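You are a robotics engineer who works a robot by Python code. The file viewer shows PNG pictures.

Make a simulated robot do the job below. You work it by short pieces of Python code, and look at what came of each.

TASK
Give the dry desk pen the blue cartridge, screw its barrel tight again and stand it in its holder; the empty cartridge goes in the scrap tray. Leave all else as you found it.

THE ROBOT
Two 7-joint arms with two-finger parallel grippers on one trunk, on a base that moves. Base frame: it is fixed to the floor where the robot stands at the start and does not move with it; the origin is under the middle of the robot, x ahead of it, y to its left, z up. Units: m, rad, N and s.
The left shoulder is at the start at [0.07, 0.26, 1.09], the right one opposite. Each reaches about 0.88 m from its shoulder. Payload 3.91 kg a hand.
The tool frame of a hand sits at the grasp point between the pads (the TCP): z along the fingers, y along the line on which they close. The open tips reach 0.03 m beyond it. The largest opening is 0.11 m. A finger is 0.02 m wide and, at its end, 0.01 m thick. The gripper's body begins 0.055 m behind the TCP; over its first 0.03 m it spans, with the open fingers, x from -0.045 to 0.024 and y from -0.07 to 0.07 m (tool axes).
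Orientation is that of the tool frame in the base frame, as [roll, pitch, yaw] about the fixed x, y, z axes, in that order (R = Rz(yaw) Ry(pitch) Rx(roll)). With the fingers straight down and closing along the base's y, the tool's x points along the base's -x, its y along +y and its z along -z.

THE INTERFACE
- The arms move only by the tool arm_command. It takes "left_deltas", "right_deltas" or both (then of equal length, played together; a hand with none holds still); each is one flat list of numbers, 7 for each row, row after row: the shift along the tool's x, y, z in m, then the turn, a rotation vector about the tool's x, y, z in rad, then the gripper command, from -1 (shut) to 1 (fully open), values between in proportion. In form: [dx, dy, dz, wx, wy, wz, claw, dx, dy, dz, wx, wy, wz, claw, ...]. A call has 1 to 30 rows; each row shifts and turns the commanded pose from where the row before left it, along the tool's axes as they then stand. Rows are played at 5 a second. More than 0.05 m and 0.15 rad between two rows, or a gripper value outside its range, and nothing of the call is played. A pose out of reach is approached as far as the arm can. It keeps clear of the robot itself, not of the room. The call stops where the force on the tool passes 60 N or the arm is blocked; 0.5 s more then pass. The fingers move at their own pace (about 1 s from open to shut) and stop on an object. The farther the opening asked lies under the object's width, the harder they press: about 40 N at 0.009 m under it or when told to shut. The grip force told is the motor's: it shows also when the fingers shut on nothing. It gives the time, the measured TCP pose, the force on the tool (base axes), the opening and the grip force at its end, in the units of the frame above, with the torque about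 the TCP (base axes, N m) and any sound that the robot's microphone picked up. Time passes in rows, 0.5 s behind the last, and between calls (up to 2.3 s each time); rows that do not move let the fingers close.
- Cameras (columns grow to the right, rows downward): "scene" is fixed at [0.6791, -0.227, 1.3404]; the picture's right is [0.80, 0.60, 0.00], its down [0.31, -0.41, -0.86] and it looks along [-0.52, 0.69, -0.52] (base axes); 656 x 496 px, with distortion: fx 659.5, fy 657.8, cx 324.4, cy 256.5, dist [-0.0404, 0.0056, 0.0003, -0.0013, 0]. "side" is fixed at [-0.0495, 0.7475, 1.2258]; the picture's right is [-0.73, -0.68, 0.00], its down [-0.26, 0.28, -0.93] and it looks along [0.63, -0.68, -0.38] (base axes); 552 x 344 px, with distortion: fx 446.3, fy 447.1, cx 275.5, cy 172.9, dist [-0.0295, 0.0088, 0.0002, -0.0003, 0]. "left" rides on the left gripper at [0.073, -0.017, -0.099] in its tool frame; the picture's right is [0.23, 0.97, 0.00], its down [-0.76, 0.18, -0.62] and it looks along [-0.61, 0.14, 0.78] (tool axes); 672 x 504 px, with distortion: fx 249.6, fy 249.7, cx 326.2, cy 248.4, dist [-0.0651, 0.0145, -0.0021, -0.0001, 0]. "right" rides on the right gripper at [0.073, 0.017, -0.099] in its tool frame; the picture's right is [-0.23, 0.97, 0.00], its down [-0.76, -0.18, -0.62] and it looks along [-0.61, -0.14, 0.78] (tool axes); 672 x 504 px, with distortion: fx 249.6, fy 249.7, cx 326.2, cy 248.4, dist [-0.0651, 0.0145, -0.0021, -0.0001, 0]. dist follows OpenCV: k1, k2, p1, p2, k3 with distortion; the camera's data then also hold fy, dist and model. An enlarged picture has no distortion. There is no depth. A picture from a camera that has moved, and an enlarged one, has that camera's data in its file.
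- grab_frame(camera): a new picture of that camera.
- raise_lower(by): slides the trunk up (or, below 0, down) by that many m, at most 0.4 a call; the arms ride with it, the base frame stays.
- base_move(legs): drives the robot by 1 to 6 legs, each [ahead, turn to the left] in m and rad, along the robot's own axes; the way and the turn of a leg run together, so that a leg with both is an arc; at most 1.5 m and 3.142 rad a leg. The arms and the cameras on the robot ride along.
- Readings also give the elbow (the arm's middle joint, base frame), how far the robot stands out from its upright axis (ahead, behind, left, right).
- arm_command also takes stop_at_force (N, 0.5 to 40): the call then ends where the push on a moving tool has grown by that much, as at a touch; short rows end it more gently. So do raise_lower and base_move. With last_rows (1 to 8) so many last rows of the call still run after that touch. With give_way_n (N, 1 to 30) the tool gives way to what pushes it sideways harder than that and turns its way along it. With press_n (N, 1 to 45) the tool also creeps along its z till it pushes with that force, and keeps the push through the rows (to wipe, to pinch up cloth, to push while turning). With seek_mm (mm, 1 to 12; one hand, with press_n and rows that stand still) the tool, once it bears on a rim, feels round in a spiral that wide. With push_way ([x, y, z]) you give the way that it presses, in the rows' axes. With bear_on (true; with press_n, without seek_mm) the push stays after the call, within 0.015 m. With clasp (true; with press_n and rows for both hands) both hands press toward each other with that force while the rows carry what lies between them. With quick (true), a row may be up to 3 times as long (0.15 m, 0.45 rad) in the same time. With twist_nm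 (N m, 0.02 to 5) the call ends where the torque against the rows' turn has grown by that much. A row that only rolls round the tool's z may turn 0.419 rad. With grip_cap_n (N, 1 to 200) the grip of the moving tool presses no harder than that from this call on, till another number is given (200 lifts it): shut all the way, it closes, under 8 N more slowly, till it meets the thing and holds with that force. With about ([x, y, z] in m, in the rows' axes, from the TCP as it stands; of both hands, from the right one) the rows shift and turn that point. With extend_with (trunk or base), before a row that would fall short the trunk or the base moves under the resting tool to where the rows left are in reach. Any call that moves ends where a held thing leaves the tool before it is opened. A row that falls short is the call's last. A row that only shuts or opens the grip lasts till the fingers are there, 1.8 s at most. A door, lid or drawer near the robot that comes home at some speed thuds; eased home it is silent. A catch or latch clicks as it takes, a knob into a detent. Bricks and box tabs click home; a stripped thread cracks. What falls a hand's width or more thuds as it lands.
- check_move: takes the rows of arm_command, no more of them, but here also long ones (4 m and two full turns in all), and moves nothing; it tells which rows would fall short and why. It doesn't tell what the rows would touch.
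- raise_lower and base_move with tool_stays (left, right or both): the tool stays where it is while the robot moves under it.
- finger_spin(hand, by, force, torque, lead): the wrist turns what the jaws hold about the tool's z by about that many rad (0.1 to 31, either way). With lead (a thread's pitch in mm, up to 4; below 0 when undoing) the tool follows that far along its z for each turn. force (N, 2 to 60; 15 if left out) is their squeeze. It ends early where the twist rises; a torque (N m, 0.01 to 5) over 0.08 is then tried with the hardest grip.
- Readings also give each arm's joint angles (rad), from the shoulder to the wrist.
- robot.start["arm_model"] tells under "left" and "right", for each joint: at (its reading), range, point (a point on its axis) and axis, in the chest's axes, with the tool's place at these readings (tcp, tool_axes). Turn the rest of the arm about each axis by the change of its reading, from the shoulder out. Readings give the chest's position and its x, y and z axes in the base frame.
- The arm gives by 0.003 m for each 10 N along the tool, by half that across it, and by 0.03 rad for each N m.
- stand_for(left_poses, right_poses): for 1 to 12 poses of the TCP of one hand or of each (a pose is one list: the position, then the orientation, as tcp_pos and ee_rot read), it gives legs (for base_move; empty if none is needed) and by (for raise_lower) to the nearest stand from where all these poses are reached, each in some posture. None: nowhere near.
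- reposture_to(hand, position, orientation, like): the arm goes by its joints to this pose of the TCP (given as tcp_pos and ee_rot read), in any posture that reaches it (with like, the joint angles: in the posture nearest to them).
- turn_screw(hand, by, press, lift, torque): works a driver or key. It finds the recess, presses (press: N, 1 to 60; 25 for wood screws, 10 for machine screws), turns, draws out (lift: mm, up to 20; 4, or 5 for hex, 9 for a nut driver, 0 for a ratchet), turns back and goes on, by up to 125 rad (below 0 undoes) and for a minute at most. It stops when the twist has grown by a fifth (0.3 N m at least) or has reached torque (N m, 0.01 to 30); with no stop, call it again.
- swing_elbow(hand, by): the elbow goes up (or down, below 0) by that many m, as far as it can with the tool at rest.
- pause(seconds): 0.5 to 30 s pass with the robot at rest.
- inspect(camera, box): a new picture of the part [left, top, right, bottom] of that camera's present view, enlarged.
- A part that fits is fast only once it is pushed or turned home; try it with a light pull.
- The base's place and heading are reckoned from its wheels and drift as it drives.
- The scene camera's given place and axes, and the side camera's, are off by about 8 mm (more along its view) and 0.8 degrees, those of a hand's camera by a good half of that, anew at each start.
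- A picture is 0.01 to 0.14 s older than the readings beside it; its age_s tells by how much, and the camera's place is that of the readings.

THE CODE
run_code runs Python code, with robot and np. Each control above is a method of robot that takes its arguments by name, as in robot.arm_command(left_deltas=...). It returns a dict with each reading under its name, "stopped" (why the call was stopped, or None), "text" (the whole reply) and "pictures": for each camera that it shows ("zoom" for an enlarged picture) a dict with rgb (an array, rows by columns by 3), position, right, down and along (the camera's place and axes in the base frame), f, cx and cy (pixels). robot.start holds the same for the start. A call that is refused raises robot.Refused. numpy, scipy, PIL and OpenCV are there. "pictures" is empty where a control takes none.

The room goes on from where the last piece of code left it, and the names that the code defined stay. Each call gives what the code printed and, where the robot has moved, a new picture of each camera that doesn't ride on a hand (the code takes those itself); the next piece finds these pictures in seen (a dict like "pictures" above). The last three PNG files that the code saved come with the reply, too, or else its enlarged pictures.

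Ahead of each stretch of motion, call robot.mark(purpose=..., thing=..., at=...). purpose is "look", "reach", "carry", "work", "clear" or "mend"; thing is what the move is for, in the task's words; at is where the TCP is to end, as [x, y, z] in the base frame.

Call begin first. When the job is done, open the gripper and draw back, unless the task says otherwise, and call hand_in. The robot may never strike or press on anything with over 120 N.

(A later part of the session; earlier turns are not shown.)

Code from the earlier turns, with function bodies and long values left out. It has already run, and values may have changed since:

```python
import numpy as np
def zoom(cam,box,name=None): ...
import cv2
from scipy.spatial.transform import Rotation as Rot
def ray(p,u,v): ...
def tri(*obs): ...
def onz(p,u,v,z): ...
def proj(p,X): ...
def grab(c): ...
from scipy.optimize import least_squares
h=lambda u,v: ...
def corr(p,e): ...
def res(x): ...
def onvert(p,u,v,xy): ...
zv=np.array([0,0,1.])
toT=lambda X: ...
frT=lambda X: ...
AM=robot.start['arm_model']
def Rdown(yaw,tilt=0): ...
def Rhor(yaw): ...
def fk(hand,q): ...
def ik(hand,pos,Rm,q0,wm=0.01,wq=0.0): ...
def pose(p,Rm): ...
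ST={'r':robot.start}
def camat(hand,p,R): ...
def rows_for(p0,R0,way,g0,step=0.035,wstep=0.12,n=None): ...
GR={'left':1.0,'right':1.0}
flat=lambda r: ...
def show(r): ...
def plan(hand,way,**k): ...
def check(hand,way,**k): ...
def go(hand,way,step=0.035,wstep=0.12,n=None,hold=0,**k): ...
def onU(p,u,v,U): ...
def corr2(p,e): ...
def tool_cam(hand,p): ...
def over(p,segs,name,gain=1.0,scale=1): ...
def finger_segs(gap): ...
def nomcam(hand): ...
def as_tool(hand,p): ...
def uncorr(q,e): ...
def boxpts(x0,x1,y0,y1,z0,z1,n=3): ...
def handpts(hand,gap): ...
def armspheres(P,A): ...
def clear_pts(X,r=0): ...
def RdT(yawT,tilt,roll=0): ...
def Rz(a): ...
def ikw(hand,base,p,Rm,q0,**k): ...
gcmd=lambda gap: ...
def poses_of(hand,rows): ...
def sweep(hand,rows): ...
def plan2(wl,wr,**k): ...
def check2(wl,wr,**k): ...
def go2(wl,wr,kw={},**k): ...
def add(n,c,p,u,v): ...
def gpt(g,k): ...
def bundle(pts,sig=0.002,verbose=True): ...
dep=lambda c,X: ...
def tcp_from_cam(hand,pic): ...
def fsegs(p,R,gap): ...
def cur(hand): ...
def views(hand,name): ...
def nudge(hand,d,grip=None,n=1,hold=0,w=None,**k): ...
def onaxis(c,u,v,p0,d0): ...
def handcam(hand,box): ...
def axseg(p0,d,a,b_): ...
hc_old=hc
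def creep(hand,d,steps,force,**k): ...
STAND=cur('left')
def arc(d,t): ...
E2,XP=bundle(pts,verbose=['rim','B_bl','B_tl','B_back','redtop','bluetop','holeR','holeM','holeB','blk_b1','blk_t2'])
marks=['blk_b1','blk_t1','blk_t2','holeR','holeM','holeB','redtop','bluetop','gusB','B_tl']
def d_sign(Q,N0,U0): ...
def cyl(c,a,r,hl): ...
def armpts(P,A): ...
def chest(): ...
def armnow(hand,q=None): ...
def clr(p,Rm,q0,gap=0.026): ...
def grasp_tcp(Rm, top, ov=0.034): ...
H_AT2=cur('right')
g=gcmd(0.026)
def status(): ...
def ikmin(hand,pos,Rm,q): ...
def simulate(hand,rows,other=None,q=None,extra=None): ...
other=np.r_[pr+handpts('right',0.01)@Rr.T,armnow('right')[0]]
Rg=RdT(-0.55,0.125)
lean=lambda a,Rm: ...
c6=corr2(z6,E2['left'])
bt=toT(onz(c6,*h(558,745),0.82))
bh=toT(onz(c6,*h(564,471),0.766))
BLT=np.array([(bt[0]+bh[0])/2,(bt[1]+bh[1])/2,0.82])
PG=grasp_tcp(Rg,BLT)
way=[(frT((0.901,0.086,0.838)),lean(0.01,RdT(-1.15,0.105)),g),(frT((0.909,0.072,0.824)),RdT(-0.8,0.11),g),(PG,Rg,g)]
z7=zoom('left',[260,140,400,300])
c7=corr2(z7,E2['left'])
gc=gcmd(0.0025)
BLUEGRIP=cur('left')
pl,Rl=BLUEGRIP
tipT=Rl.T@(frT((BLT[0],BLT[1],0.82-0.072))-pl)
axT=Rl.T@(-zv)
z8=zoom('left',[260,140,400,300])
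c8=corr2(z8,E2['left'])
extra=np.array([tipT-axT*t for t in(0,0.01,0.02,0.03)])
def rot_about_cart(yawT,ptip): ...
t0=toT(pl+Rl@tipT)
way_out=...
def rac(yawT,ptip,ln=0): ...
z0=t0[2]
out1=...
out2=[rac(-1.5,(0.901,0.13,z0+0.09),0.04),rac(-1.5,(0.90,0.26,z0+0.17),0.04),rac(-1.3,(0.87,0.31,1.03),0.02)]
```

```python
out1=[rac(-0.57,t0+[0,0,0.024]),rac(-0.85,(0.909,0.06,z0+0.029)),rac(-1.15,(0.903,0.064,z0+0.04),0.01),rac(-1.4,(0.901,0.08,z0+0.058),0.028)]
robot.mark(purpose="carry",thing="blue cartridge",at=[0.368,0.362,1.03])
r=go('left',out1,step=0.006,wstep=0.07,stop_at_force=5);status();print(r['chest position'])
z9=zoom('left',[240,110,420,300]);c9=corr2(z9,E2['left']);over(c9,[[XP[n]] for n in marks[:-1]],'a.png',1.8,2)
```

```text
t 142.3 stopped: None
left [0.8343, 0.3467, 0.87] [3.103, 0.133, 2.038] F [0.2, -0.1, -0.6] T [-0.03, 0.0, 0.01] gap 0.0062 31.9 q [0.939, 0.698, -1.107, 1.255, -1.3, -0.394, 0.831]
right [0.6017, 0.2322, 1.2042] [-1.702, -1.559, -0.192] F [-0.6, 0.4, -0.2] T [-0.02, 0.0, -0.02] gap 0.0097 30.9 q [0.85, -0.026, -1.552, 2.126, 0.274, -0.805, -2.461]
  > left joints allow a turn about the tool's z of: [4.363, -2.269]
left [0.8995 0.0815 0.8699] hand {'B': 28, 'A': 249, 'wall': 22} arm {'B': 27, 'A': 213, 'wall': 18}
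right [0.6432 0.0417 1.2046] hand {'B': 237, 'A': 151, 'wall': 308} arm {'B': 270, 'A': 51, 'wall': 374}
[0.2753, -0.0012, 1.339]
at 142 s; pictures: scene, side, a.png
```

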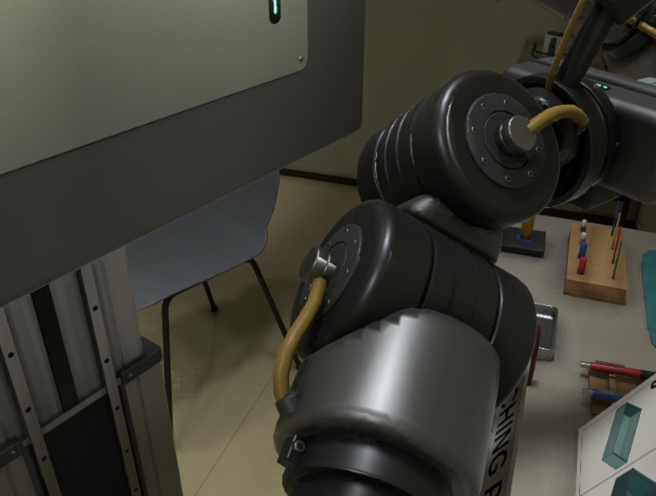

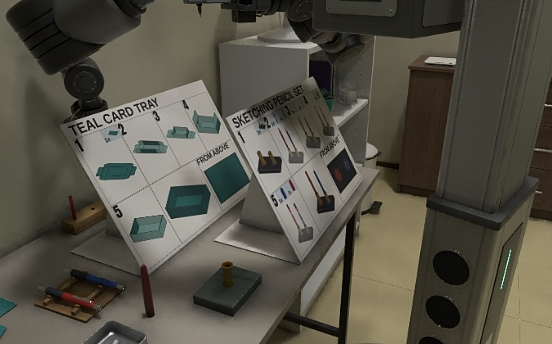

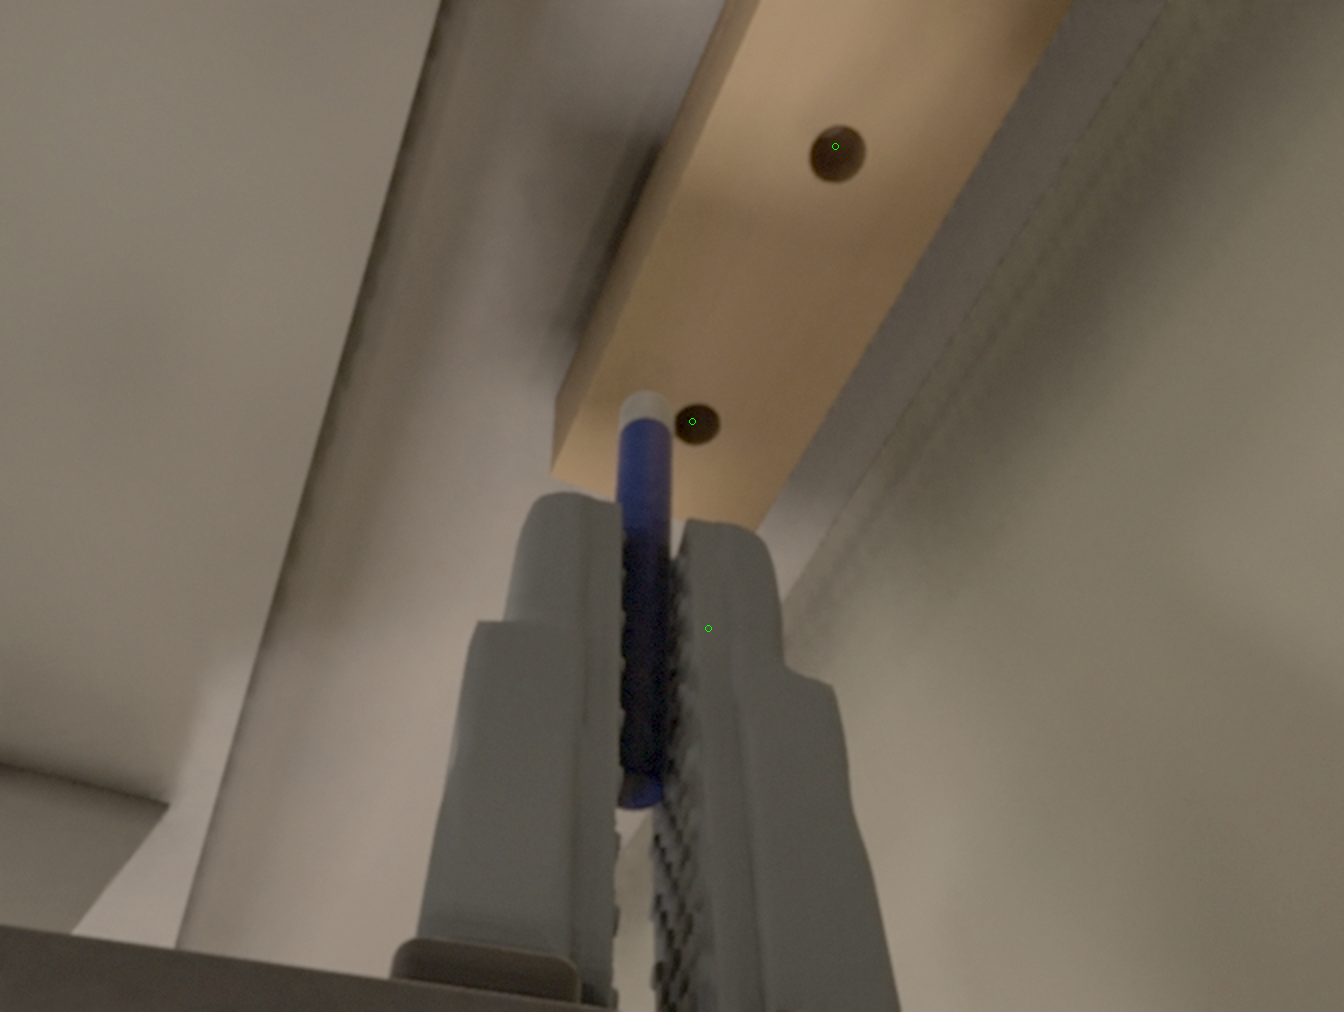

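```python
def ikmin(hand,pos,Rm,q):
    rg=np.array(AM[hand]['range'])+[0.01,-0.01];q=np.array(q,float)
    for k in range(40):
        p,R,P,A=fk(hand,q);e=np.r_[pos-p,0.3*cv2.Rodrigues(Rm@R.T)[0].ravel()]
        J=np.r_[np.cross(A,p-P).T,0.3*A.T];dq=J.T@np.linalg.solve(J@J.T+1e-6*np.eye(6),e)
        bad=((q<=rg[:,0])&(dq<0))|((q>=rg[:,1])&(dq>0))
        if bad.any():J[:,bad]=0;dq=J.T@np.linalg.solve(J@J.T+1e-6*np.eye(6),e)
        q=np.clip(q+dq*min(1,0.05/(np.abs(dq).max()+1e-9)),rg[:,0],rg[:,1])
        if np.linalg.norm(e)<1e-5:break
    return q,np.linalg.norm(e)
pH,RHh=H_AT2;mouth2=pH+RHh@np.array([0.024,-0.0003,0.005]);print(mouth2,toT(mouth2))
out2=[rac(-1.5,(0.903,0.13,z0+0.09),0.034),rac(-1.5,(0.902,0.26,z0+0.17),0.034)]
out3=[rac(-1.3,(0.87,0.32,1.03),0.02),rac(-1.0,(0.79,0.30,1.19)),rac(-0.8,toT(mouth2)+[0.01,0.03,0.04]),rac(-0.8,toT(mouth2)+[0,0,0.025])]
pr,Rr=cur('right');other2=np.r_[pH+handpts('right',0.01)@RHh.T,[mouth2]]
qq=simulate('left',plan('left',out2+out3,step=0.03,wstep=0.1),other2,extra=extra)
check('left',out2+out3,step=0.03,wstep=0.1)
C1=np.array([0,0,1.09])
q=qq.copy();pA=np.array([0.368,0.362,1.04]);pB=STAND[0]
for t in np.linspace(0,1,8):
    q,e=ikmin('left',pA+(pB-pA)*t-C1,Rdown(-0.5),q);print(q.round(2),round(e,4),fk('left',q)[2][3]+C1)
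```

```text
[0.6416 0.3604 1.2   ] [0.72  0.152 1.2  ]
[0.9   0.094 0.878] hand B25 w22 red60 | arm B34 A221 w17 other43 err0.0 [ 0.95  0.73 -1.1   1.27 -1.31 -0.38  0.8 ] blue in tool [-0.031  0.012  0.063]
[0.9   0.118 0.894] hand B19 w22 red42 | arm B47 A236 w16 other57 err0.0 [ 0.96  0.79 -1.1   1.31 -1.34 -0.34  0.75] blue in tool [-0.053  0.011  0.081]
[0.901 0.143 0.909] hand B15 w22 red33 | arm B59 A250 w17 other71 err0.0 [ 0.97  0.84 -1.08  1.34 -1.37 -0.31  0.72] blue in tool [-0.075  0.01   0.1  ]
[0.9   0.168 0.924] hand B17 w22 red44 | arm B72 A259 w19 other86 err0.0 [ 0.98  0.9  -1.07  1.36 -1.39 -0.28  0.7 ] blue in tool [-0.098  0.008  0.118]
[0.9   0.192 0.94 ] hand B18 w22 red66 | arm B86 A269 w21 other101 err0.0 [ 0.99  0.95 -1.06  1.38 -1.42 -0.25  0.68] blue in tool [-0.121  0.005  0.136]
[0.9   0.217 0.955] hand B19 w23 red92 | arm B101 A278 w24 other116 err0.0 [ 1.    1.   -1.04  1.38 -1.44 -0.22  0.65] blue in tool [-0.143  0.003  0.154]
[0.9   0.242 0.97 ] hand B29 w23 red119 | arm B120 A287 w27 other128 err0.0 [ 1.02  1.05 -1.04  1.38 -1.46 -0.19  0.61] blue in tool [-0.166  0.001  0.172]
[0.898 0.264 0.988] hand B45 w24 red147 | arm B143 A299 w31 other139 err0.0 [ 1.08  1.11 -1.1   1.39 -1.46 -0.14  0.6 ] blue in tool [-0.186 -0.001  0.192]
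[0.891 0.277 1.013] hand B60 w31 red175 | arm B170 A308 w40 other140 err0.0 [ 1.18  1.17 -1.2   1.45 -1.46 -0.07  0.68] blue in tool [-0.197 -0.006  0.219]
[0.884 0.291 1.037] hand B67 w37 red204 | arm B197 A315 w50 other138 err0.0 [ 1.32  1.22 -1.33  1.51 -1.46 -0.02  0.74] blue in tool [-0.207 -0.011  0.245]
[0.877 0.304 1.062] hand B77 w44 red232 | arm B223 A321 w57 other142 err0.0 [ 1.48  1.27 -1.49  1.55 -1.46  0.04  0.8 ] blue in tool [-0.218 -0.018  0.272]
[0.87  0.317 1.087] hand B95 w50 red261 | arm B250 A328 w65 other146 err0.0 [ 1.7   1.3  -1.7   1.58 -1.46  0.1   0.84] blue in tool [-0.229 -0.026  0.298]
[0.859 0.319 1.113] hand B101 w61 red284 | arm B273 A327 w76 other138 err0.0 [ 1.95  1.32 -1.93  1.65 -1.46  0.15  0.94] blue in tool [-0.229 -0.027  0.324]
[0.846 0.315 1.139] hand B108 w74 red307 | arm B296 A327 w89 other128 err0.0 [ 2.21  1.31 -2.16  1.72 -1.46  0.2   1.04] blue in tool [-0.225 -0.027  0.35 ]
[0.833 0.312 1.165] hand B121 w87 red330 | arm B319 A327 w102 other123 err0.0 [ 2.45  1.3  -2.37  1.79 -1.46  0.26  1.14] blue in tool [-0.223 -0.026  0.376]
[0.82  0.309 1.191] hand B140 w100 red355 | arm B343 A328 w115 other125 err0.0 [ 2.64  1.27 -2.53  1.85 -1.46  0.31  1.23] blue in tool [-0.222 -0.026  0.401]
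[0.808 0.305 1.217] hand B161 w113 red380 | arm B361 A328 w121 other133 err12.9 [ 2.71  1.23 -2.56  1.89 -1.46  0.36  1.33] blue in tool [-0.221 -0.025  0.427]
[0.795 0.302 1.243] hand B185 w126 red405 | arm B380 A329 w128 other131 err27.1 [ 2.75  1.19 -2.56  1.93 -1.46  0.4   1.44] blue in tool [-0.221 -0.025  0.453]
[0.782 0.287 1.26 ] hand B198 w140 red419 | arm B397 A329 w145 other118 err26.7 [ 2.81  1.16 -2.56  2.   -1.46  0.44  1.57] blue in tool [-0.212 -0.018  0.469]
[0.77  0.263 1.27 ] hand B206 w153 red426 | arm B413 A331 w166 other100 err13.6 [ 2.87  1.13 -2.56  2.09 -1.46  0.48  1.71] blue in tool [-0.198 -0.004  0.478]
[0.758 0.238 1.28 ] hand B217 w166 red435 | arm B428 A331 w184 other77 err0.0 [ 2.92  1.11 -2.54  2.16 -1.46  0.53  1.82] blue in tool [-0.185  0.01   0.487]
[0.745 0.214 1.291] hand B230 w179 red445 | arm B439 A331 w200 other60 err0.0 [ 2.91  1.06 -2.49  2.22 -1.41  0.57  1.98] blue in tool [-0.174  0.025  0.496]
[0.733 0.19  1.301] hand B244 w193 red457 | arm B451 A332 w217 other54 err0.0 [ 2.9   1.01 -2.44  2.28 -1.36  0.6   2.14] blue in tool [-0.164  0.041  0.505]
[0.723 0.165 1.295] hand B242 w203 red455 | arm B447 A332 w231 other34 err0.0 [ 2.86  0.97 -2.39  2.34 -1.29  0.59  2.28] blue in tool [-0.155  0.062  0.498]
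[0.719 0.153 1.289] hand B238 w207 red451 | arm B441 A333 w237 other25 err0.0 [ 2.83  0.95 -2.37  2.37 -1.25  0.58  2.34] blue in tool [-0.149  0.074  0.491]
25 rows: left hand would fall short: row 17, 18, 19 (row 17: joint 3, 5 at its end (1 is at the shoulder); short by 0.02 m and 0.035 rad; another posture of the arm reaches the last pose; with extend_with the robot looks for a place from which the rows are in reach)
[ 2.77  0.86 -2.39  2.29 -1.27  0.65  2.3 ] 0.0 [0.1861 0.5318 1.3284]
[ 2.69  0.89 -2.43  2.27 -1.25  0.54  2.25] 0.0 [0.2032 0.5402 1.3089]
[ 2.6   0.91 -2.48  2.22 -1.22  0.44  2.19] 0.0 [0.2193 0.5467 1.2891]
[ 2.5   0.93 -2.51  2.16 -1.18  0.35  2.12] 0.0 [0.2347 0.5513 1.2693]
[ 2.4   0.93 -2.54  2.08 -1.14  0.28  2.05] 0.0 [0.2496 0.5538 1.2498]
[ 2.3   0.94 -2.56  1.99 -1.08  0.23  1.97] 0.0 [0.2646 0.5547 1.2293]
[ 2.19  0.93 -2.56  1.89 -1.03  0.2   1.9 ] 0.0 [0.2796 0.5539 1.2076]
[ 2.08  0.92 -2.56  1.77 -0.96  0.19  1.83] 0.0 [0.2951 0.5503 1.1859]
at 142 s; pictures: scene, side
```

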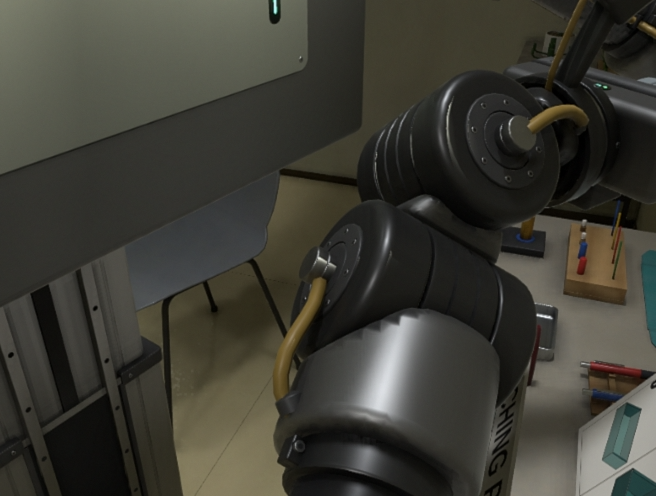

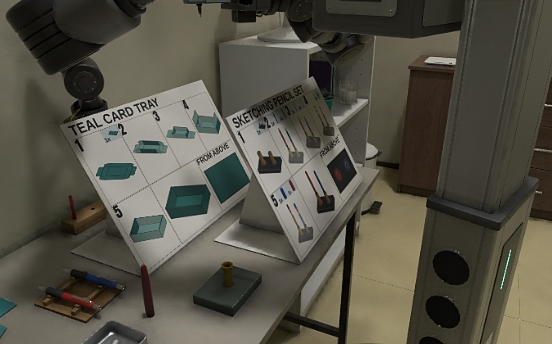

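```python
C,B=chest()
def trace(way,step=0.03,wstep=0.1):
    q=np.array(ST['r']['left_joint angles']);rg=np.array(AM['left']['range']);worst=0;Q=[q]
    for p,R,g_ in poses_of('left',plan('left',way,step=step,wstep=wstep)):
        q,e=ikmin('left',B.T@(p-C),B.T@R,q);worst=max(worst,e);Q.append(q)
    Q=np.array(Q);return Q,worst,np.abs(np.diff(Q,axis=0)).max(),np.minimum(Q-rg[:,0],rg[:,1]-Q)[9:].min()
fin=[rac(-0.8,toT(mouth2)+[0.005,0.03,0.04]),rac(-0.8,toT(mouth2)+[0,0,0.025])]
for N,U,z,tl in[(0.8,0.38,1.08,0.4),(0.8,0.38,1.08,0.6),(0.76,0.38,1.06,0.3),(0.74,0.40,1.05,0.15),(0.74,0.40,1.05,0.4),(0.72,0.38,1.08,0.5),(0.70,0.42,1.08,0.3),(0.76,0.36,1.12,0.6)]:
    via=[(frT((0.875,0.325,1.0)),RdT(-1.4,0.1+tl*0.35),gc),(frT((N,U,z)),RdT(-1.2,tl),gc),(frT((0.71,0.27,1.26)),RdT(-1.0,0.12+0.4*tl),gc)]
    Q,w,dq,mg=trace(out2+via+fin);print((N,U,z,tl),len(Q),round(w,4),round(dq,2),round(mg,2),Q[-1].round(2))
```

```text
(0.8, 0.38, 1.08, 0.4) 28 0.0 0.25 0.01 [-0.17  2.31  0.5   2.36 -1.03  0.57  2.33]
(0.8, 0.38, 1.08, 0.6) 28 0.0 0.34 0.05 [-0.15  2.33  0.46  2.36 -1.    0.57  2.33]
(0.76, 0.38, 1.06, 0.3) 29 0.0 0.26 0.01 [-0.17  2.31  0.5   2.36 -1.04  0.57  2.33]
(0.74, 0.4, 1.05, 0.15) 30 0.0 0.26 0.01 [-0.17  2.31  0.51  2.36 -1.04  0.57  2.33]
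(0.74, 0.4, 1.05, 0.4) 30 0.0 0.26 0.01 [-0.17  2.31  0.5   2.36 -1.03  0.57  2.33]
(0.72, 0.38, 1.08, 0.5) 29 0.0 0.22 0.04 [-0.13  2.38  0.39  2.36 -0.93  0.56  2.33]
(0.7, 0.42, 1.08, 0.3) 31 0.0 0.28 0.01 [-0.17  2.31  0.5   2.36 -1.03  0.57  2.33]
(0.76, 0.36, 1.12, 0.6) 28 0.0 0.31 0.05 [-0.15  2.34  0.44  2.36 -0.98  0.57  2.33]
at 142 s; pictures: none, as the robot has not moved
```

```python
tl=0.5
via=[(frT((0.875,0.325,1.0)),RdT(-1.4,0.1+tl*0.35),gc),(frT((0.75,0.38,1.075)),RdT(-1.2,tl),gc),(frT((0.71,0.27,1.27)),RdT(-1.0,0.12+0.4*tl),gc)]
fin=[rac(-0.8,toT(mouth2)+[0.003,0.03,0.04]),rac(-0.8,toT(mouth2)+[0,0,0.028])]
a=plan('left',out2+via+fin,step=0.03,wstep=0.1);n=len(a)
b=plan('right',[(pH,RHh,-1)],n=12);b=np.r_[[[0]*6+[-1]]*10,b,[[0]*6+[-1]]*(n-22)]
res_=robot.check_move(left_deltas=flat(a),right_deltas=flat(b))['text'];print(n,res_)
qq=simulate('left',a,other2,extra=extra)
```

```text
28 every row is in reach
[0.9   0.094 0.878] hand B25 w22 red60 | arm B34 A221 w17 other43 err0.0 [ 0.95  0.73 -1.1   1.27 -1.31 -0.38  0.8 ] blue in tool [-0.032  0.012  0.063]
[0.9   0.118 0.894] hand B19 w22 red41 | arm B47 A237 w16 other57 err0.0 [ 0.96  0.79 -1.1   1.31 -1.34 -0.34  0.75] blue in tool [-0.053  0.011  0.082]
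[0.901 0.143 0.909] hand B15 w22 red33 | arm B59 A251 w17 other72 err0.0 [ 0.97  0.84 -1.08  1.34 -1.37 -0.31  0.72] blue in tool [-0.076  0.01   0.1  ]
[0.9   0.168 0.925] hand B17 w22 red45 | arm B72 A260 w19 other87 err0.0 [ 0.98  0.9  -1.07  1.36 -1.39 -0.28  0.7 ] blue in tool [-0.099  0.007  0.118]
[0.9   0.193 0.94 ] hand B19 w22 red67 | arm B86 A269 w21 other102 err0.0 [ 0.99  0.95 -1.06  1.38 -1.42 -0.25  0.67] blue in tool [-0.121  0.005  0.137]
[0.9   0.218 0.956] hand B19 w23 red93 | arm B101 A278 w24 other116 err0.0 [ 1.01  1.   -1.04  1.38 -1.44 -0.22  0.64] blue in tool [-0.144  0.003  0.155]
[0.9   0.243 0.971] hand B30 w23 red121 | arm B121 A288 w27 other129 err0.0 [ 1.03  1.05 -1.04  1.38 -1.46 -0.19  0.61] blue in tool [-0.167  0.001  0.173]
[0.897 0.269 0.984] hand B43 w26 red147 | arm B142 A298 w33 other140 err0.0 [ 1.04  1.11 -1.04  1.38 -1.46 -0.13  0.57] blue in tool [-0.188 -0.     0.193]
[0.886 0.295 0.992] hand B63 w35 red171 | arm B162 A306 w48 other154 err0.0 [ 1.    1.19 -1.01  1.37 -1.43 -0.04  0.54] blue in tool [-0.201 -0.     0.217]
[0.876 0.322 0.999] hand B82 w44 red195 | arm B185 A310 w60 other168 err0.0 [ 0.97  1.25 -0.99  1.36 -1.4   0.06  0.51] blue in tool [-0.212 -0.001  0.244]
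[0.854 0.334 1.012] hand B83 w67 red216 | arm B203 A318 w85 other177 err0.0 [ 0.9   1.36 -0.96  1.47 -1.34  0.13  0.58] blue in tool [-0.212  0.007  0.271]
[0.831 0.344 1.027] hand B87 w92 red238 | arm B221 A327 w112 other176 err0.0 [ 0.82  1.47 -0.94  1.58 -1.24  0.21  0.65] blue in tool [-0.21   0.017  0.298]
[0.807 0.355 1.041] hand B99 w117 red261 | arm B240 A327 w139 other176 err0.0 [ 0.77  1.59 -0.97  1.69 -1.11  0.29  0.72] blue in tool [-0.207  0.025  0.326]
[0.784 0.365 1.055] hand B111 w142 red286 | arm B262 A328 w167 other179 err0.0 [ 0.74  1.7  -1.03  1.77 -0.96  0.36  0.79] blue in tool [-0.204  0.032  0.355]
[0.76  0.376 1.069] hand B126 w167 red310 | arm B285 A328 w195 other184 err0.0 [ 0.75  1.81 -1.12  1.84 -0.83  0.42  0.83] blue in tool [-0.199  0.039  0.385]
[0.747 0.372 1.089] hand B132 w181 red327 | arm B301 A329 w210 other178 err0.0 [ 0.77  1.87 -1.12  1.91 -0.82  0.42  0.9 ] blue in tool [-0.19   0.042  0.405]
[0.742 0.358 1.115] hand B131 w186 red339 | arm B313 A329 w215 other161 err0.0 [ 0.79  1.9  -1.03  1.99 -0.89  0.4   1.  ] blue in tool [-0.179  0.044  0.418]
[0.737 0.343 1.14 ] hand B136 w191 red353 | arm B328 A330 w220 other148 err0.0 [ 0.8   1.92 -0.94  2.06 -0.97  0.39  1.1 ] blue in tool [-0.169  0.046  0.433]
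[0.732 0.329 1.165] hand B146 w196 red369 | arm B344 A330 w225 other129 err0.0 [ 0.8   1.92 -0.82  2.13 -1.05  0.39  1.2 ] blue in tool [-0.16   0.048  0.448]
[0.726 0.315 1.19 ] hand B161 w202 red386 | arm B364 A330 w230 other114 err0.0 [ 0.79  1.92 -0.69  2.19 -1.14  0.4   1.31] blue in tool [-0.153  0.051  0.464]
[0.721 0.301 1.215] hand B179 w207 red404 | arm B385 A330 w235 other100 err0.0 [ 0.76  1.9  -0.52  2.23 -1.24  0.44  1.43] blue in tool [-0.146  0.054  0.481]
[0.716 0.287 1.24 ] hand B199 w212 red424 | arm B406 A330 w241 other93 err0.0 [ 0.67  1.89 -0.31  2.27 -1.32  0.48  1.54] blue in tool [-0.141  0.057  0.498]
[0.711 0.272 1.266] hand B221 w217 red444 | arm B429 A331 w247 other85 err0.0 [ 0.53  1.92 -0.09  2.3  -1.34  0.54  1.65] blue in tool [-0.137  0.061  0.516]
[0.713 0.248 1.279] hand B230 w214 red450 | arm B436 A333 w244 other68 err0.0 [ 0.29  2.01  0.12  2.33 -1.26  0.55  1.82] blue in tool [-0.144  0.058  0.515]
[0.717 0.22  1.289] hand B239 w210 red455 | arm B443 A336 w239 other54 err0.0 [ 0.11  2.13  0.26  2.34 -1.16  0.57  1.99] blue in tool [-0.153  0.054  0.512]
[0.721 0.193 1.3  ] hand B247 w206 red461 | arm B452 A337 w232 other52 err0.0 [-0.02  2.25  0.36  2.32 -1.09  0.6   2.15] blue in tool [-0.163  0.052  0.509]
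[0.721 0.166 1.297] hand B246 w206 red458 | arm B449 A337 w234 other36 err0.0 [-0.11  2.32  0.42  2.34 -1.03  0.6   2.27] blue in tool [-0.157  0.064  0.501]
[0.719 0.153 1.292] hand B241 w207 red454 | arm B444 A337 w237 other28 err0.0 [-0.14  2.34  0.45  2.36 -0.99  0.58  2.33] blue in tool [-0.149  0.074  0.494]
at 142 s; pictures: scene, side
```

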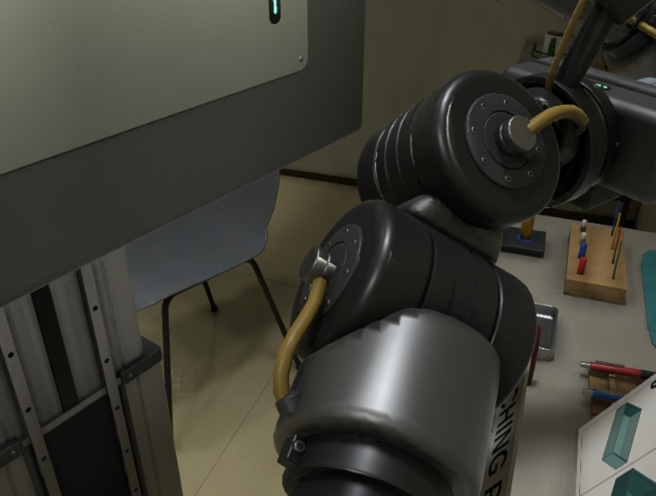

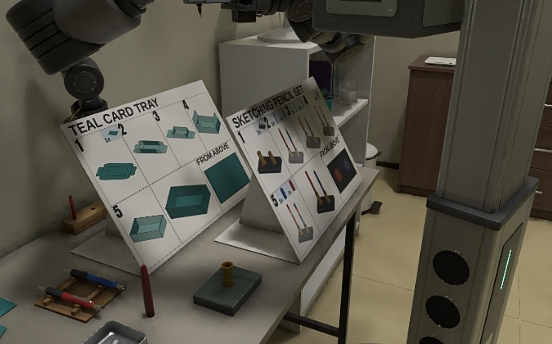

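```python
robot.mark(purpose="carry",thing="blue cartridge",at=[float(x) for x in fin[-1][0]])
r=show(robot.arm_command(left_deltas=flat(a),right_deltas=flat(b)));status();print(r['left_elbow'],r['right_elbow'],r['chest position'],r['robot x, y, heading'])
hc=handcam('right',[190,0,430,300]);over(hc,[],'a.png',1.6,2)
```

```text
t 148.3 stopped: None
left [0.6422, 0.3608, 1.2934] [3.131, 0.121, 2.646] F [0.1, -0.4, -0.8] T [-0.05, 0.0, -0.01] gap 0.0062 32.1 q [-0.161, 2.335, 0.478, 2.358, -1.011, 0.574, 2.337]
right [0.6401, 0.3555, 1.176] [-1.721, -1.559, -0.17] F [0.0, -1.0, -0.5] T [0.0, 0.0, -0.02] gap 0.0097 30.7 q [0.871, -0.286, -1.548, 1.613, 0.218, -0.565, -2.363]
  > left joints allow a turn about the tool's z of: [5.236, -0.698]
  > right joints allow a turn about the tool's z of: [0.175, -1.222]
left [0.7201 0.1522 1.2926] hand {'B': 272, 'A': 292, 'wall': 206} arm {'B': 445, 'A': 338, 'wall': 236}
right [0.7163 0.1488 1.1762] hand {'B': 170, 'A': 134, 'wall': 235} arm {'B': 215, 'A': 46, 'wall': 318}
[0.4185, 0.5183, 1.604] [0.6139, -0.1264, 1.1105] [0.2759, -0.0014, 1.3411] [0.2716, 0.0007, -0.004]
at 148 s; pictures: scene, side, a.png
```

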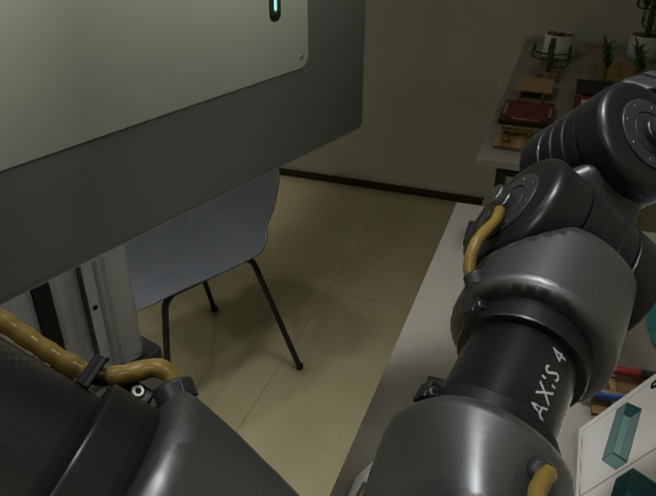

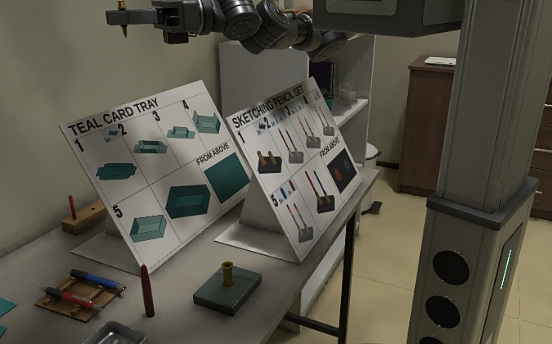

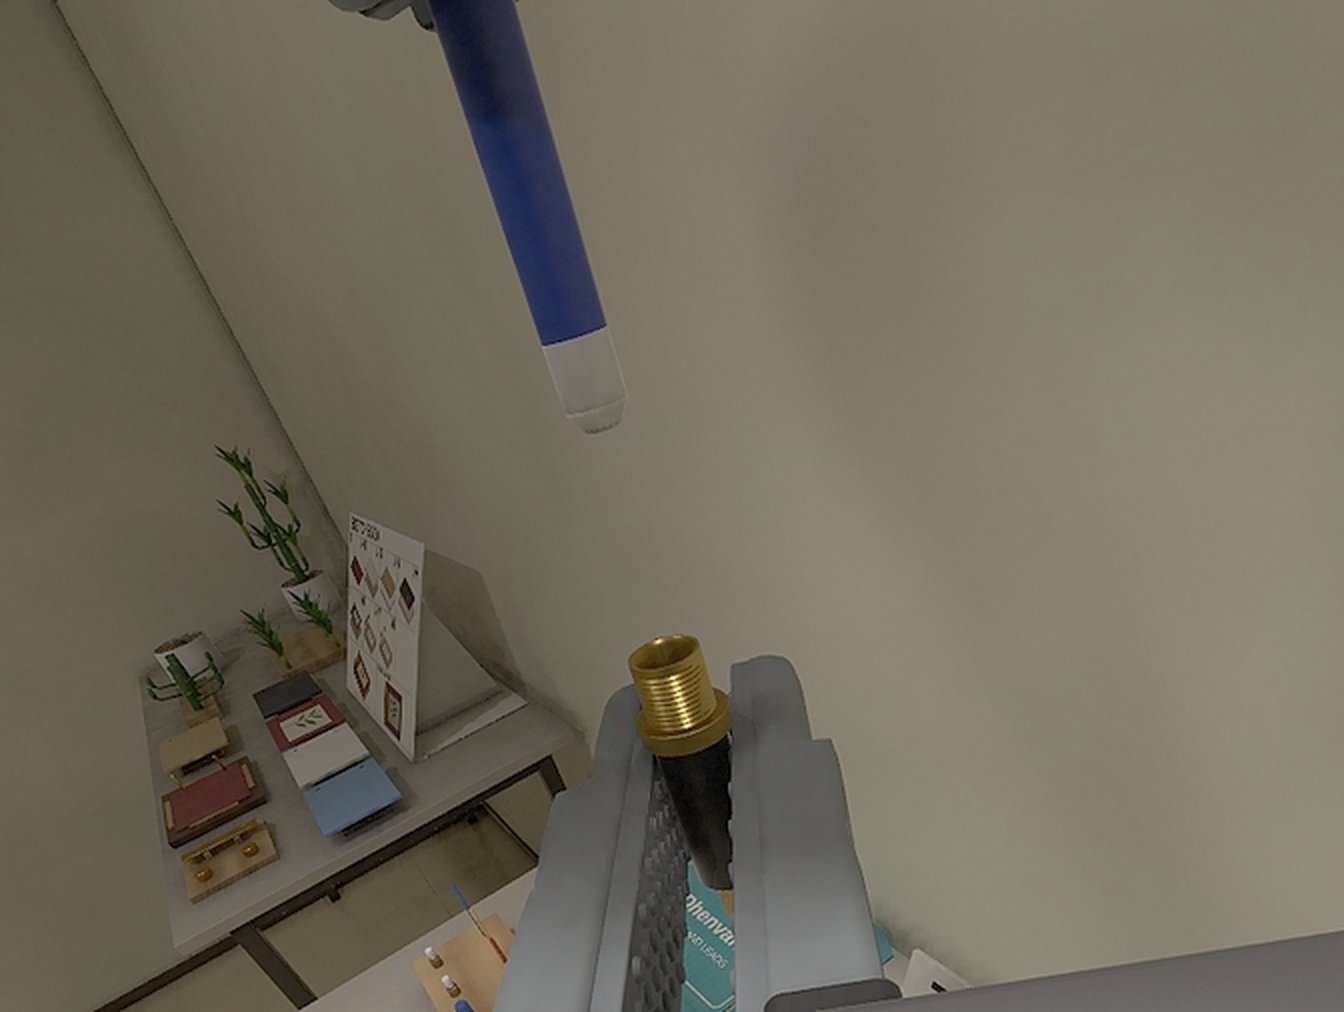

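```python
robot.mark(purpose="carry",thing="blue cartridge",at=[0.369,0.362,1.043])
r=show(robot.base_move(legs=[[-0.271,0.0]]));print(r['robot x, y, heading'],r['chest position'])
Xa=np.r_[armnow('right')[0],cur('right')[0]+handpts('right',0.01)@cur('right')[1].T]
m=[clear_pts(Xa-[0,0,dz])['A'] for dz in np.linspace(0,0.25,11)];print(np.round(m,3))
assert min(m)>0.03
r=show(robot.raise_lower(by=-0.25));print(r['robot x, y, heading'],r['chest position'])
hc=handcam('right',[240,40,390,240]);over(hc,[],'a.png',1.6,2)
lc=handcam('left',[280,120,370,230]);over(lc,[],'b.png',1.6,2)
sA=corr2(zoom('side',[210,140,280,220]),E2['side']);over(sA,[],'c.png',1.8,2)
```

```text
t 150.7 stopped: None
left [0.3698, 0.3609, 1.2937] [3.13, 0.12, 2.643] F [0.5, 0.2, -0.2] T [-0.01, -0.02, 0.04] gap 0.0062 32.6 q [-0.162, 2.335, 0.478, 2.358, -1.009, 0.572, 2.337]
right [0.3676, 0.3577, 1.1759] [-1.698, -1.563, -0.195] F [0.5, -0.4, 1.0] T [0.02, 0.02, -0.02] gap 0.0097 31.0 q [0.871, -0.286, -1.548, 1.613, 0.218, -0.565, -2.363]
[0.0047, -0.0013, -0.005] [0.0025, 0.0, 1.3412]
[0.198 0.181 0.166 0.153 0.142 0.131 0.121 0.111 0.1   0.09  0.08 ]
t 154.3 stopped: None
left [0.3703, 0.3619, 1.0437] [3.13, 0.12, 2.643] F [-0.3, -0.6, -0.2] T [-0.03, 0.02, 0.01] gap 0.0062 32.1 q [-0.164, 2.332, 0.478, 2.361, -1.009, 0.565, 2.337]
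right [0.3687, 0.3554, 0.9254] [-1.671, -1.56, -0.222] F [-0.5, 0.1, 0.2] T [-0.05, 0.02, 0.0] gap 0.0097 30.0 q [0.867, -0.286, -1.553, 1.611, 0.223, -0.562, -2.367]
[0.0048, -0.0013, -0.005] [0.0054, 0.0001, 1.0941]
at 154 s; pictures: scene, side, a.png, b.png, c.png
```

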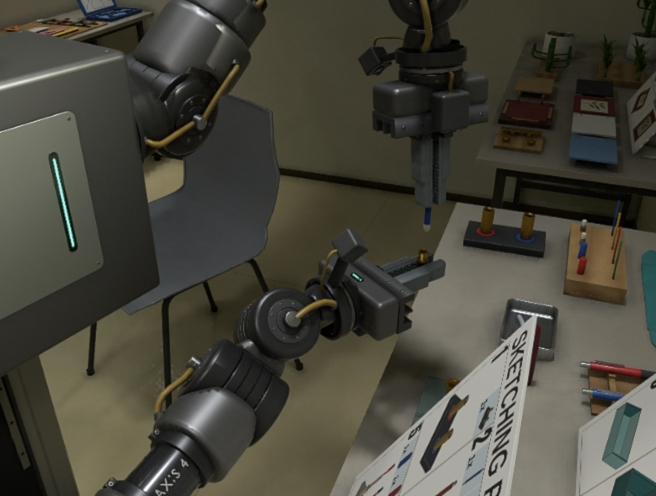

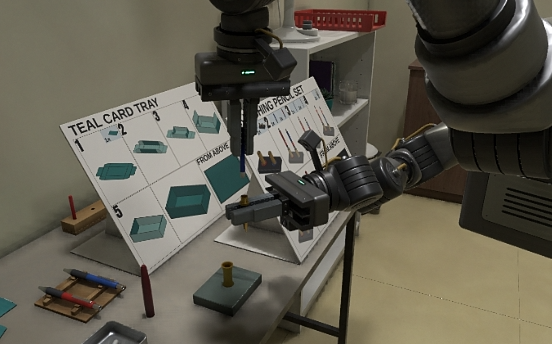

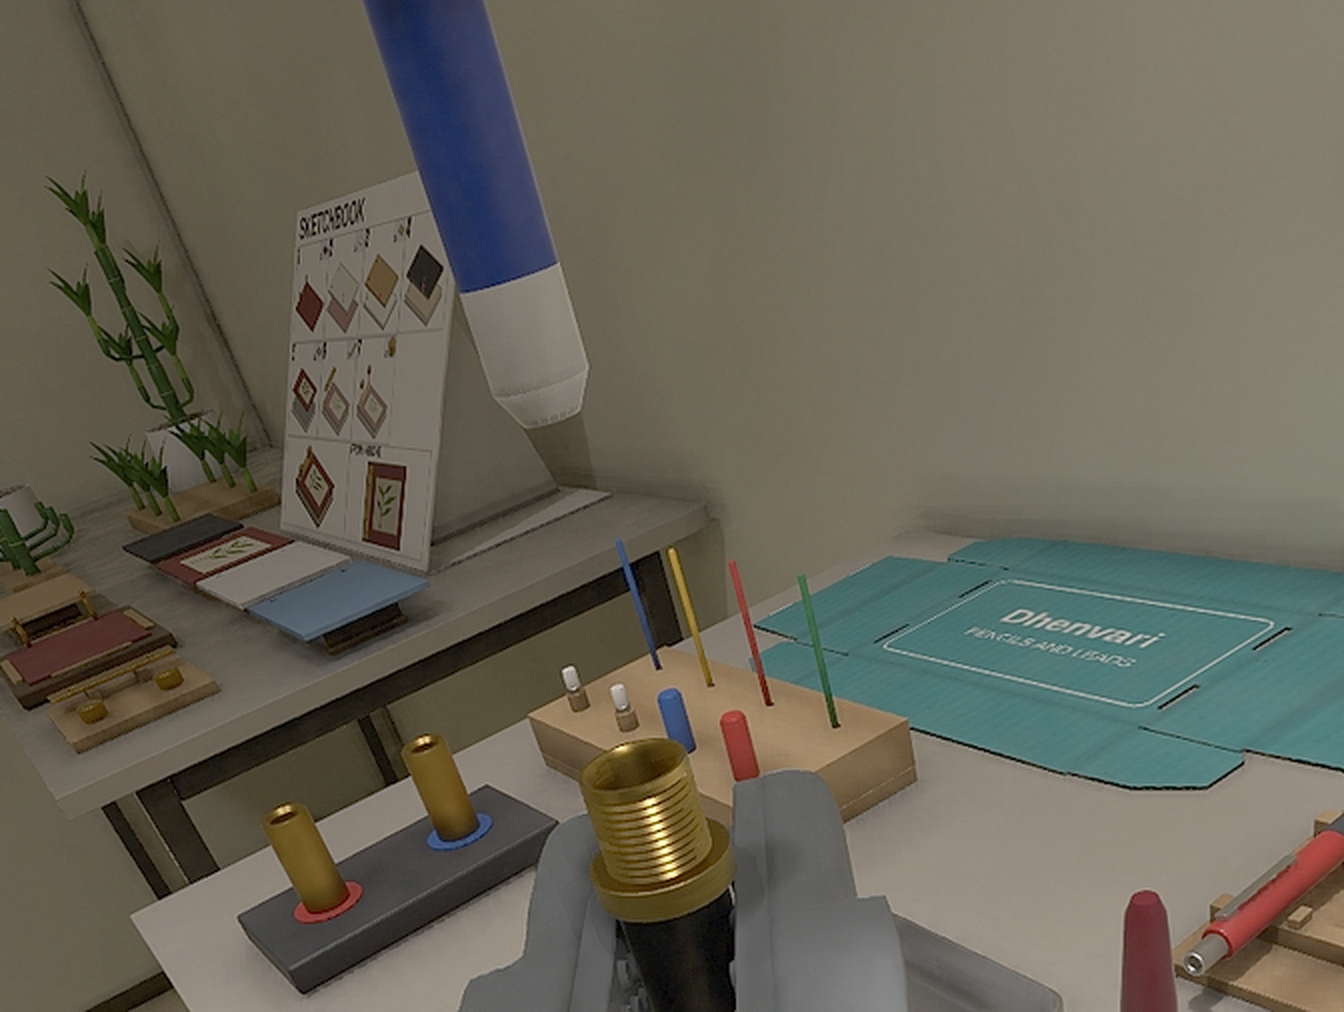

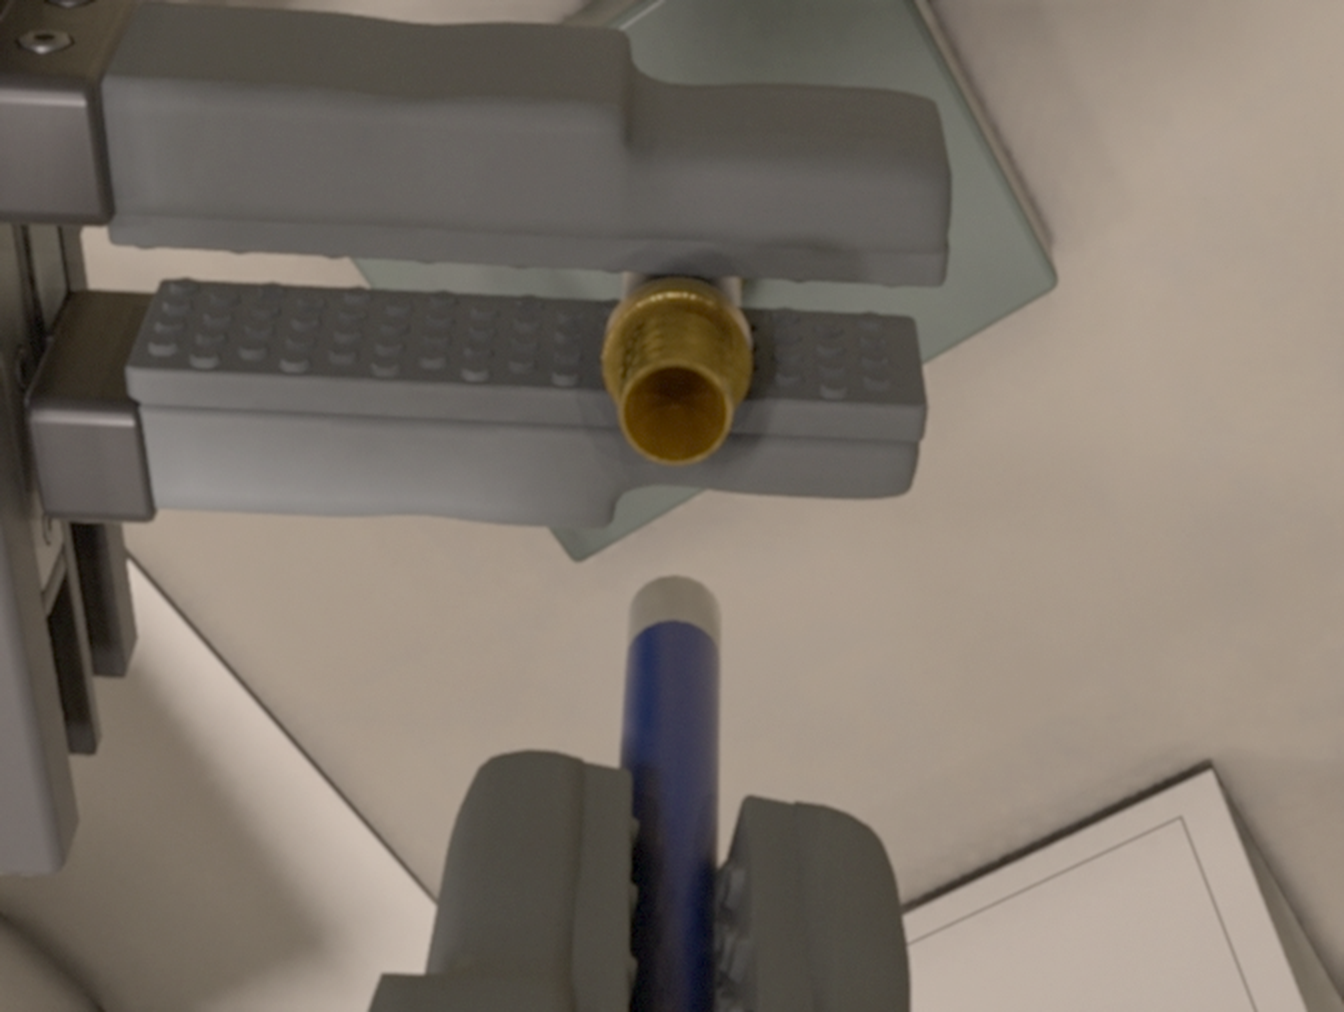

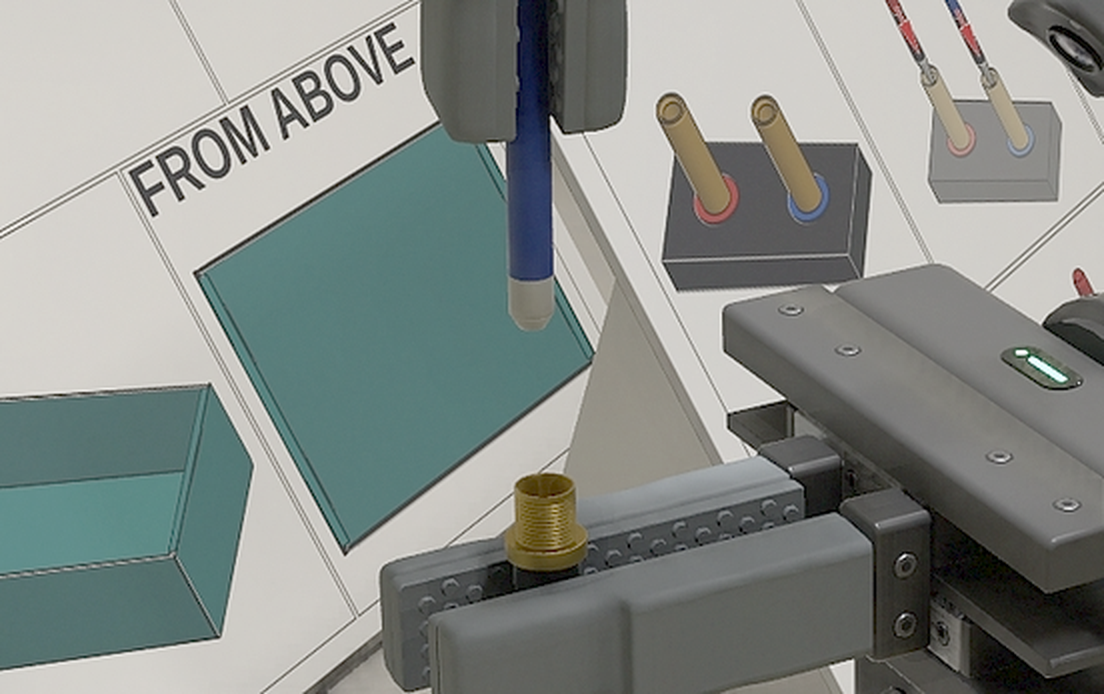

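```python
def worldcam(hand,c):
    p,R=cur(hand);q=dict(c);q['position']=p+R@c['position']
    for k in('right','down','along'):q[k]=R@c[k]
    return q
def rel_fit(views,ref_guess,axis_guess):
    """views: (camera, pixel of the reference point, pixels on the held thing's axis, pixel of its end or None).
    Each camera is first aimed onto the common reference point; gives the end and the axis of the held thing."""
    Xr=tri(*[(c,*h(*m)) for c,m,_,_ in views])[0]
    fixed=[]
    for c,m,ap,e in views:
        o,d=ray(c,*h(*m));sh=Xr-(o+d*((Xr-o)@d));c=dict(c);c['position']=c['position']+sh;fixed.append((c,ap,e))
    def res(x):
        E_=x[:3];d=np.array([x[3],x[4],1.]);d/=np.linalg.norm(d);r=[]
        for c,ap,e in fixed:
            a_,b_=proj(c,E_),proj(c,E_+d*0.03);t=(b_-a_)/np.linalg.norm(b_-a_);n=np.array([-t[1],t[0]])
            r+=[(np.array(h(*q))-a_)@n for q in ap]
            if e is not None:r+=list((np.array(h(*e))-a_)*0.4)
        return r
    s=least_squares(res,np.r_[Xr+ref_guess,0,0],x_scale=[1e-3]*3+[1e-2]*2);d=np.r_[s.x[3:],1];d/=np.linalg.norm(d)
    print('residual px',np.round(s.fun,1));return Xr,s.x[:3],d
hw,lw=worldcam('right',hc),worldcam('left',lc)
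M,Tp,dC=rel_fit([(hw,(635,765),[(424.5,0),(507.5,278),(541,382)],(553,418)),(lw,(675,414),[(674.5,640),(669.5,760)],None),(sA,(545,486),[(529,150),(531,278)],(532,325))],np.array([0,0,0.03]),zv)
pr,Rr=cur('right');pl,Rl2=cur('left')
# the section's own axis, from the picture of the old cartridge seated in it
a1=onz(hc_old,*h(508,158),0.005);a2=onz(hc_old,*h(664,655),0.005);dS=Rr@((a1-a2)/np.linalg.norm(a1-a2))
print('mouth',M,'tip-mouth',Tp-M,'cart axis',dC,'section axis',dS,'hand x',Rr[:,0],'expected cart axis',-Rl2@axT)
print('lateral offset',(Tp-M)-dS*((Tp-M)@dS))
```

```text
residual px [ 0.2 -0.6  0.3  0.3 -0.2  0.1 -0.   0.  -0.3 -0.1  0.2]
mouth [0.3706 0.3622 0.9488] tip-mouth [ 0.0019 -0.0001  0.0282] cart axis [-0.0007 -0.014   0.9999] section axis [ 0.0054 -0.0005  1.    ] hand x [ 0.0114 -0.0025  0.9999] expected cart axis [-0.001  -0.0052  1.    ]
lateral offset [ 0.0018 -0.0001 -0.    ]
at 154 s; pictures: none, as the robot has not moved
```

```python
def move_about(hand,pt,shift,w,n=3,hold=1,**k):
    p,R=cur(hand);dR=Rot.from_rotvec(w).as_matrix();p2=pt+np.array(shift)+dR@(p-pt)
    return go(hand,[(p2,dR@R,GR[hand])],n=n,hold=hold,**k)
robot.mark(purpose="work",thing="blue cartridge",at=[float(x) for x in pl-[0.002,0,0.049]])
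r=move_about('left',Tp,M+dS*0.003-Tp,[-0.010,0.006,0],n=4)
hc=handcam('right',[260,90,380,230]);over(hc,[],'a.png',1.6,2)
lc=handcam('left',[280,120,370,230]);over(lc,[],'b.png',1.6,2)
sA=corr2(zoom('side',[210,150,280,220]),E2['side']);over(sA,[],'c.png',1.8,2)
```

```text
t 155.6 stopped: None
left [0.3705, 0.3627, 1.018] [3.141, 0.117, 2.644] F [0.6, -0.4, -0.5] T [0.01, 0.0, 0.0] gap 0.0062 31.9 q [-0.216, 2.309, 0.461, 2.395, -0.986, 0.49, 2.353]
right [0.369, 0.3568, 0.925] [-1.712, -1.56, -0.182] F [0.6, 0.3, -0.7] T [0.01, -0.04, -0.01] gap 0.0097 30.8 q [0.867, -0.286, -1.553, 1.611, 0.223, -0.56, -2.367]
  > left joints allow a turn about the tool's z of: [5.236, -0.524]
at 156 s; pictures: scene, side, a.png, b.png, c.png
```

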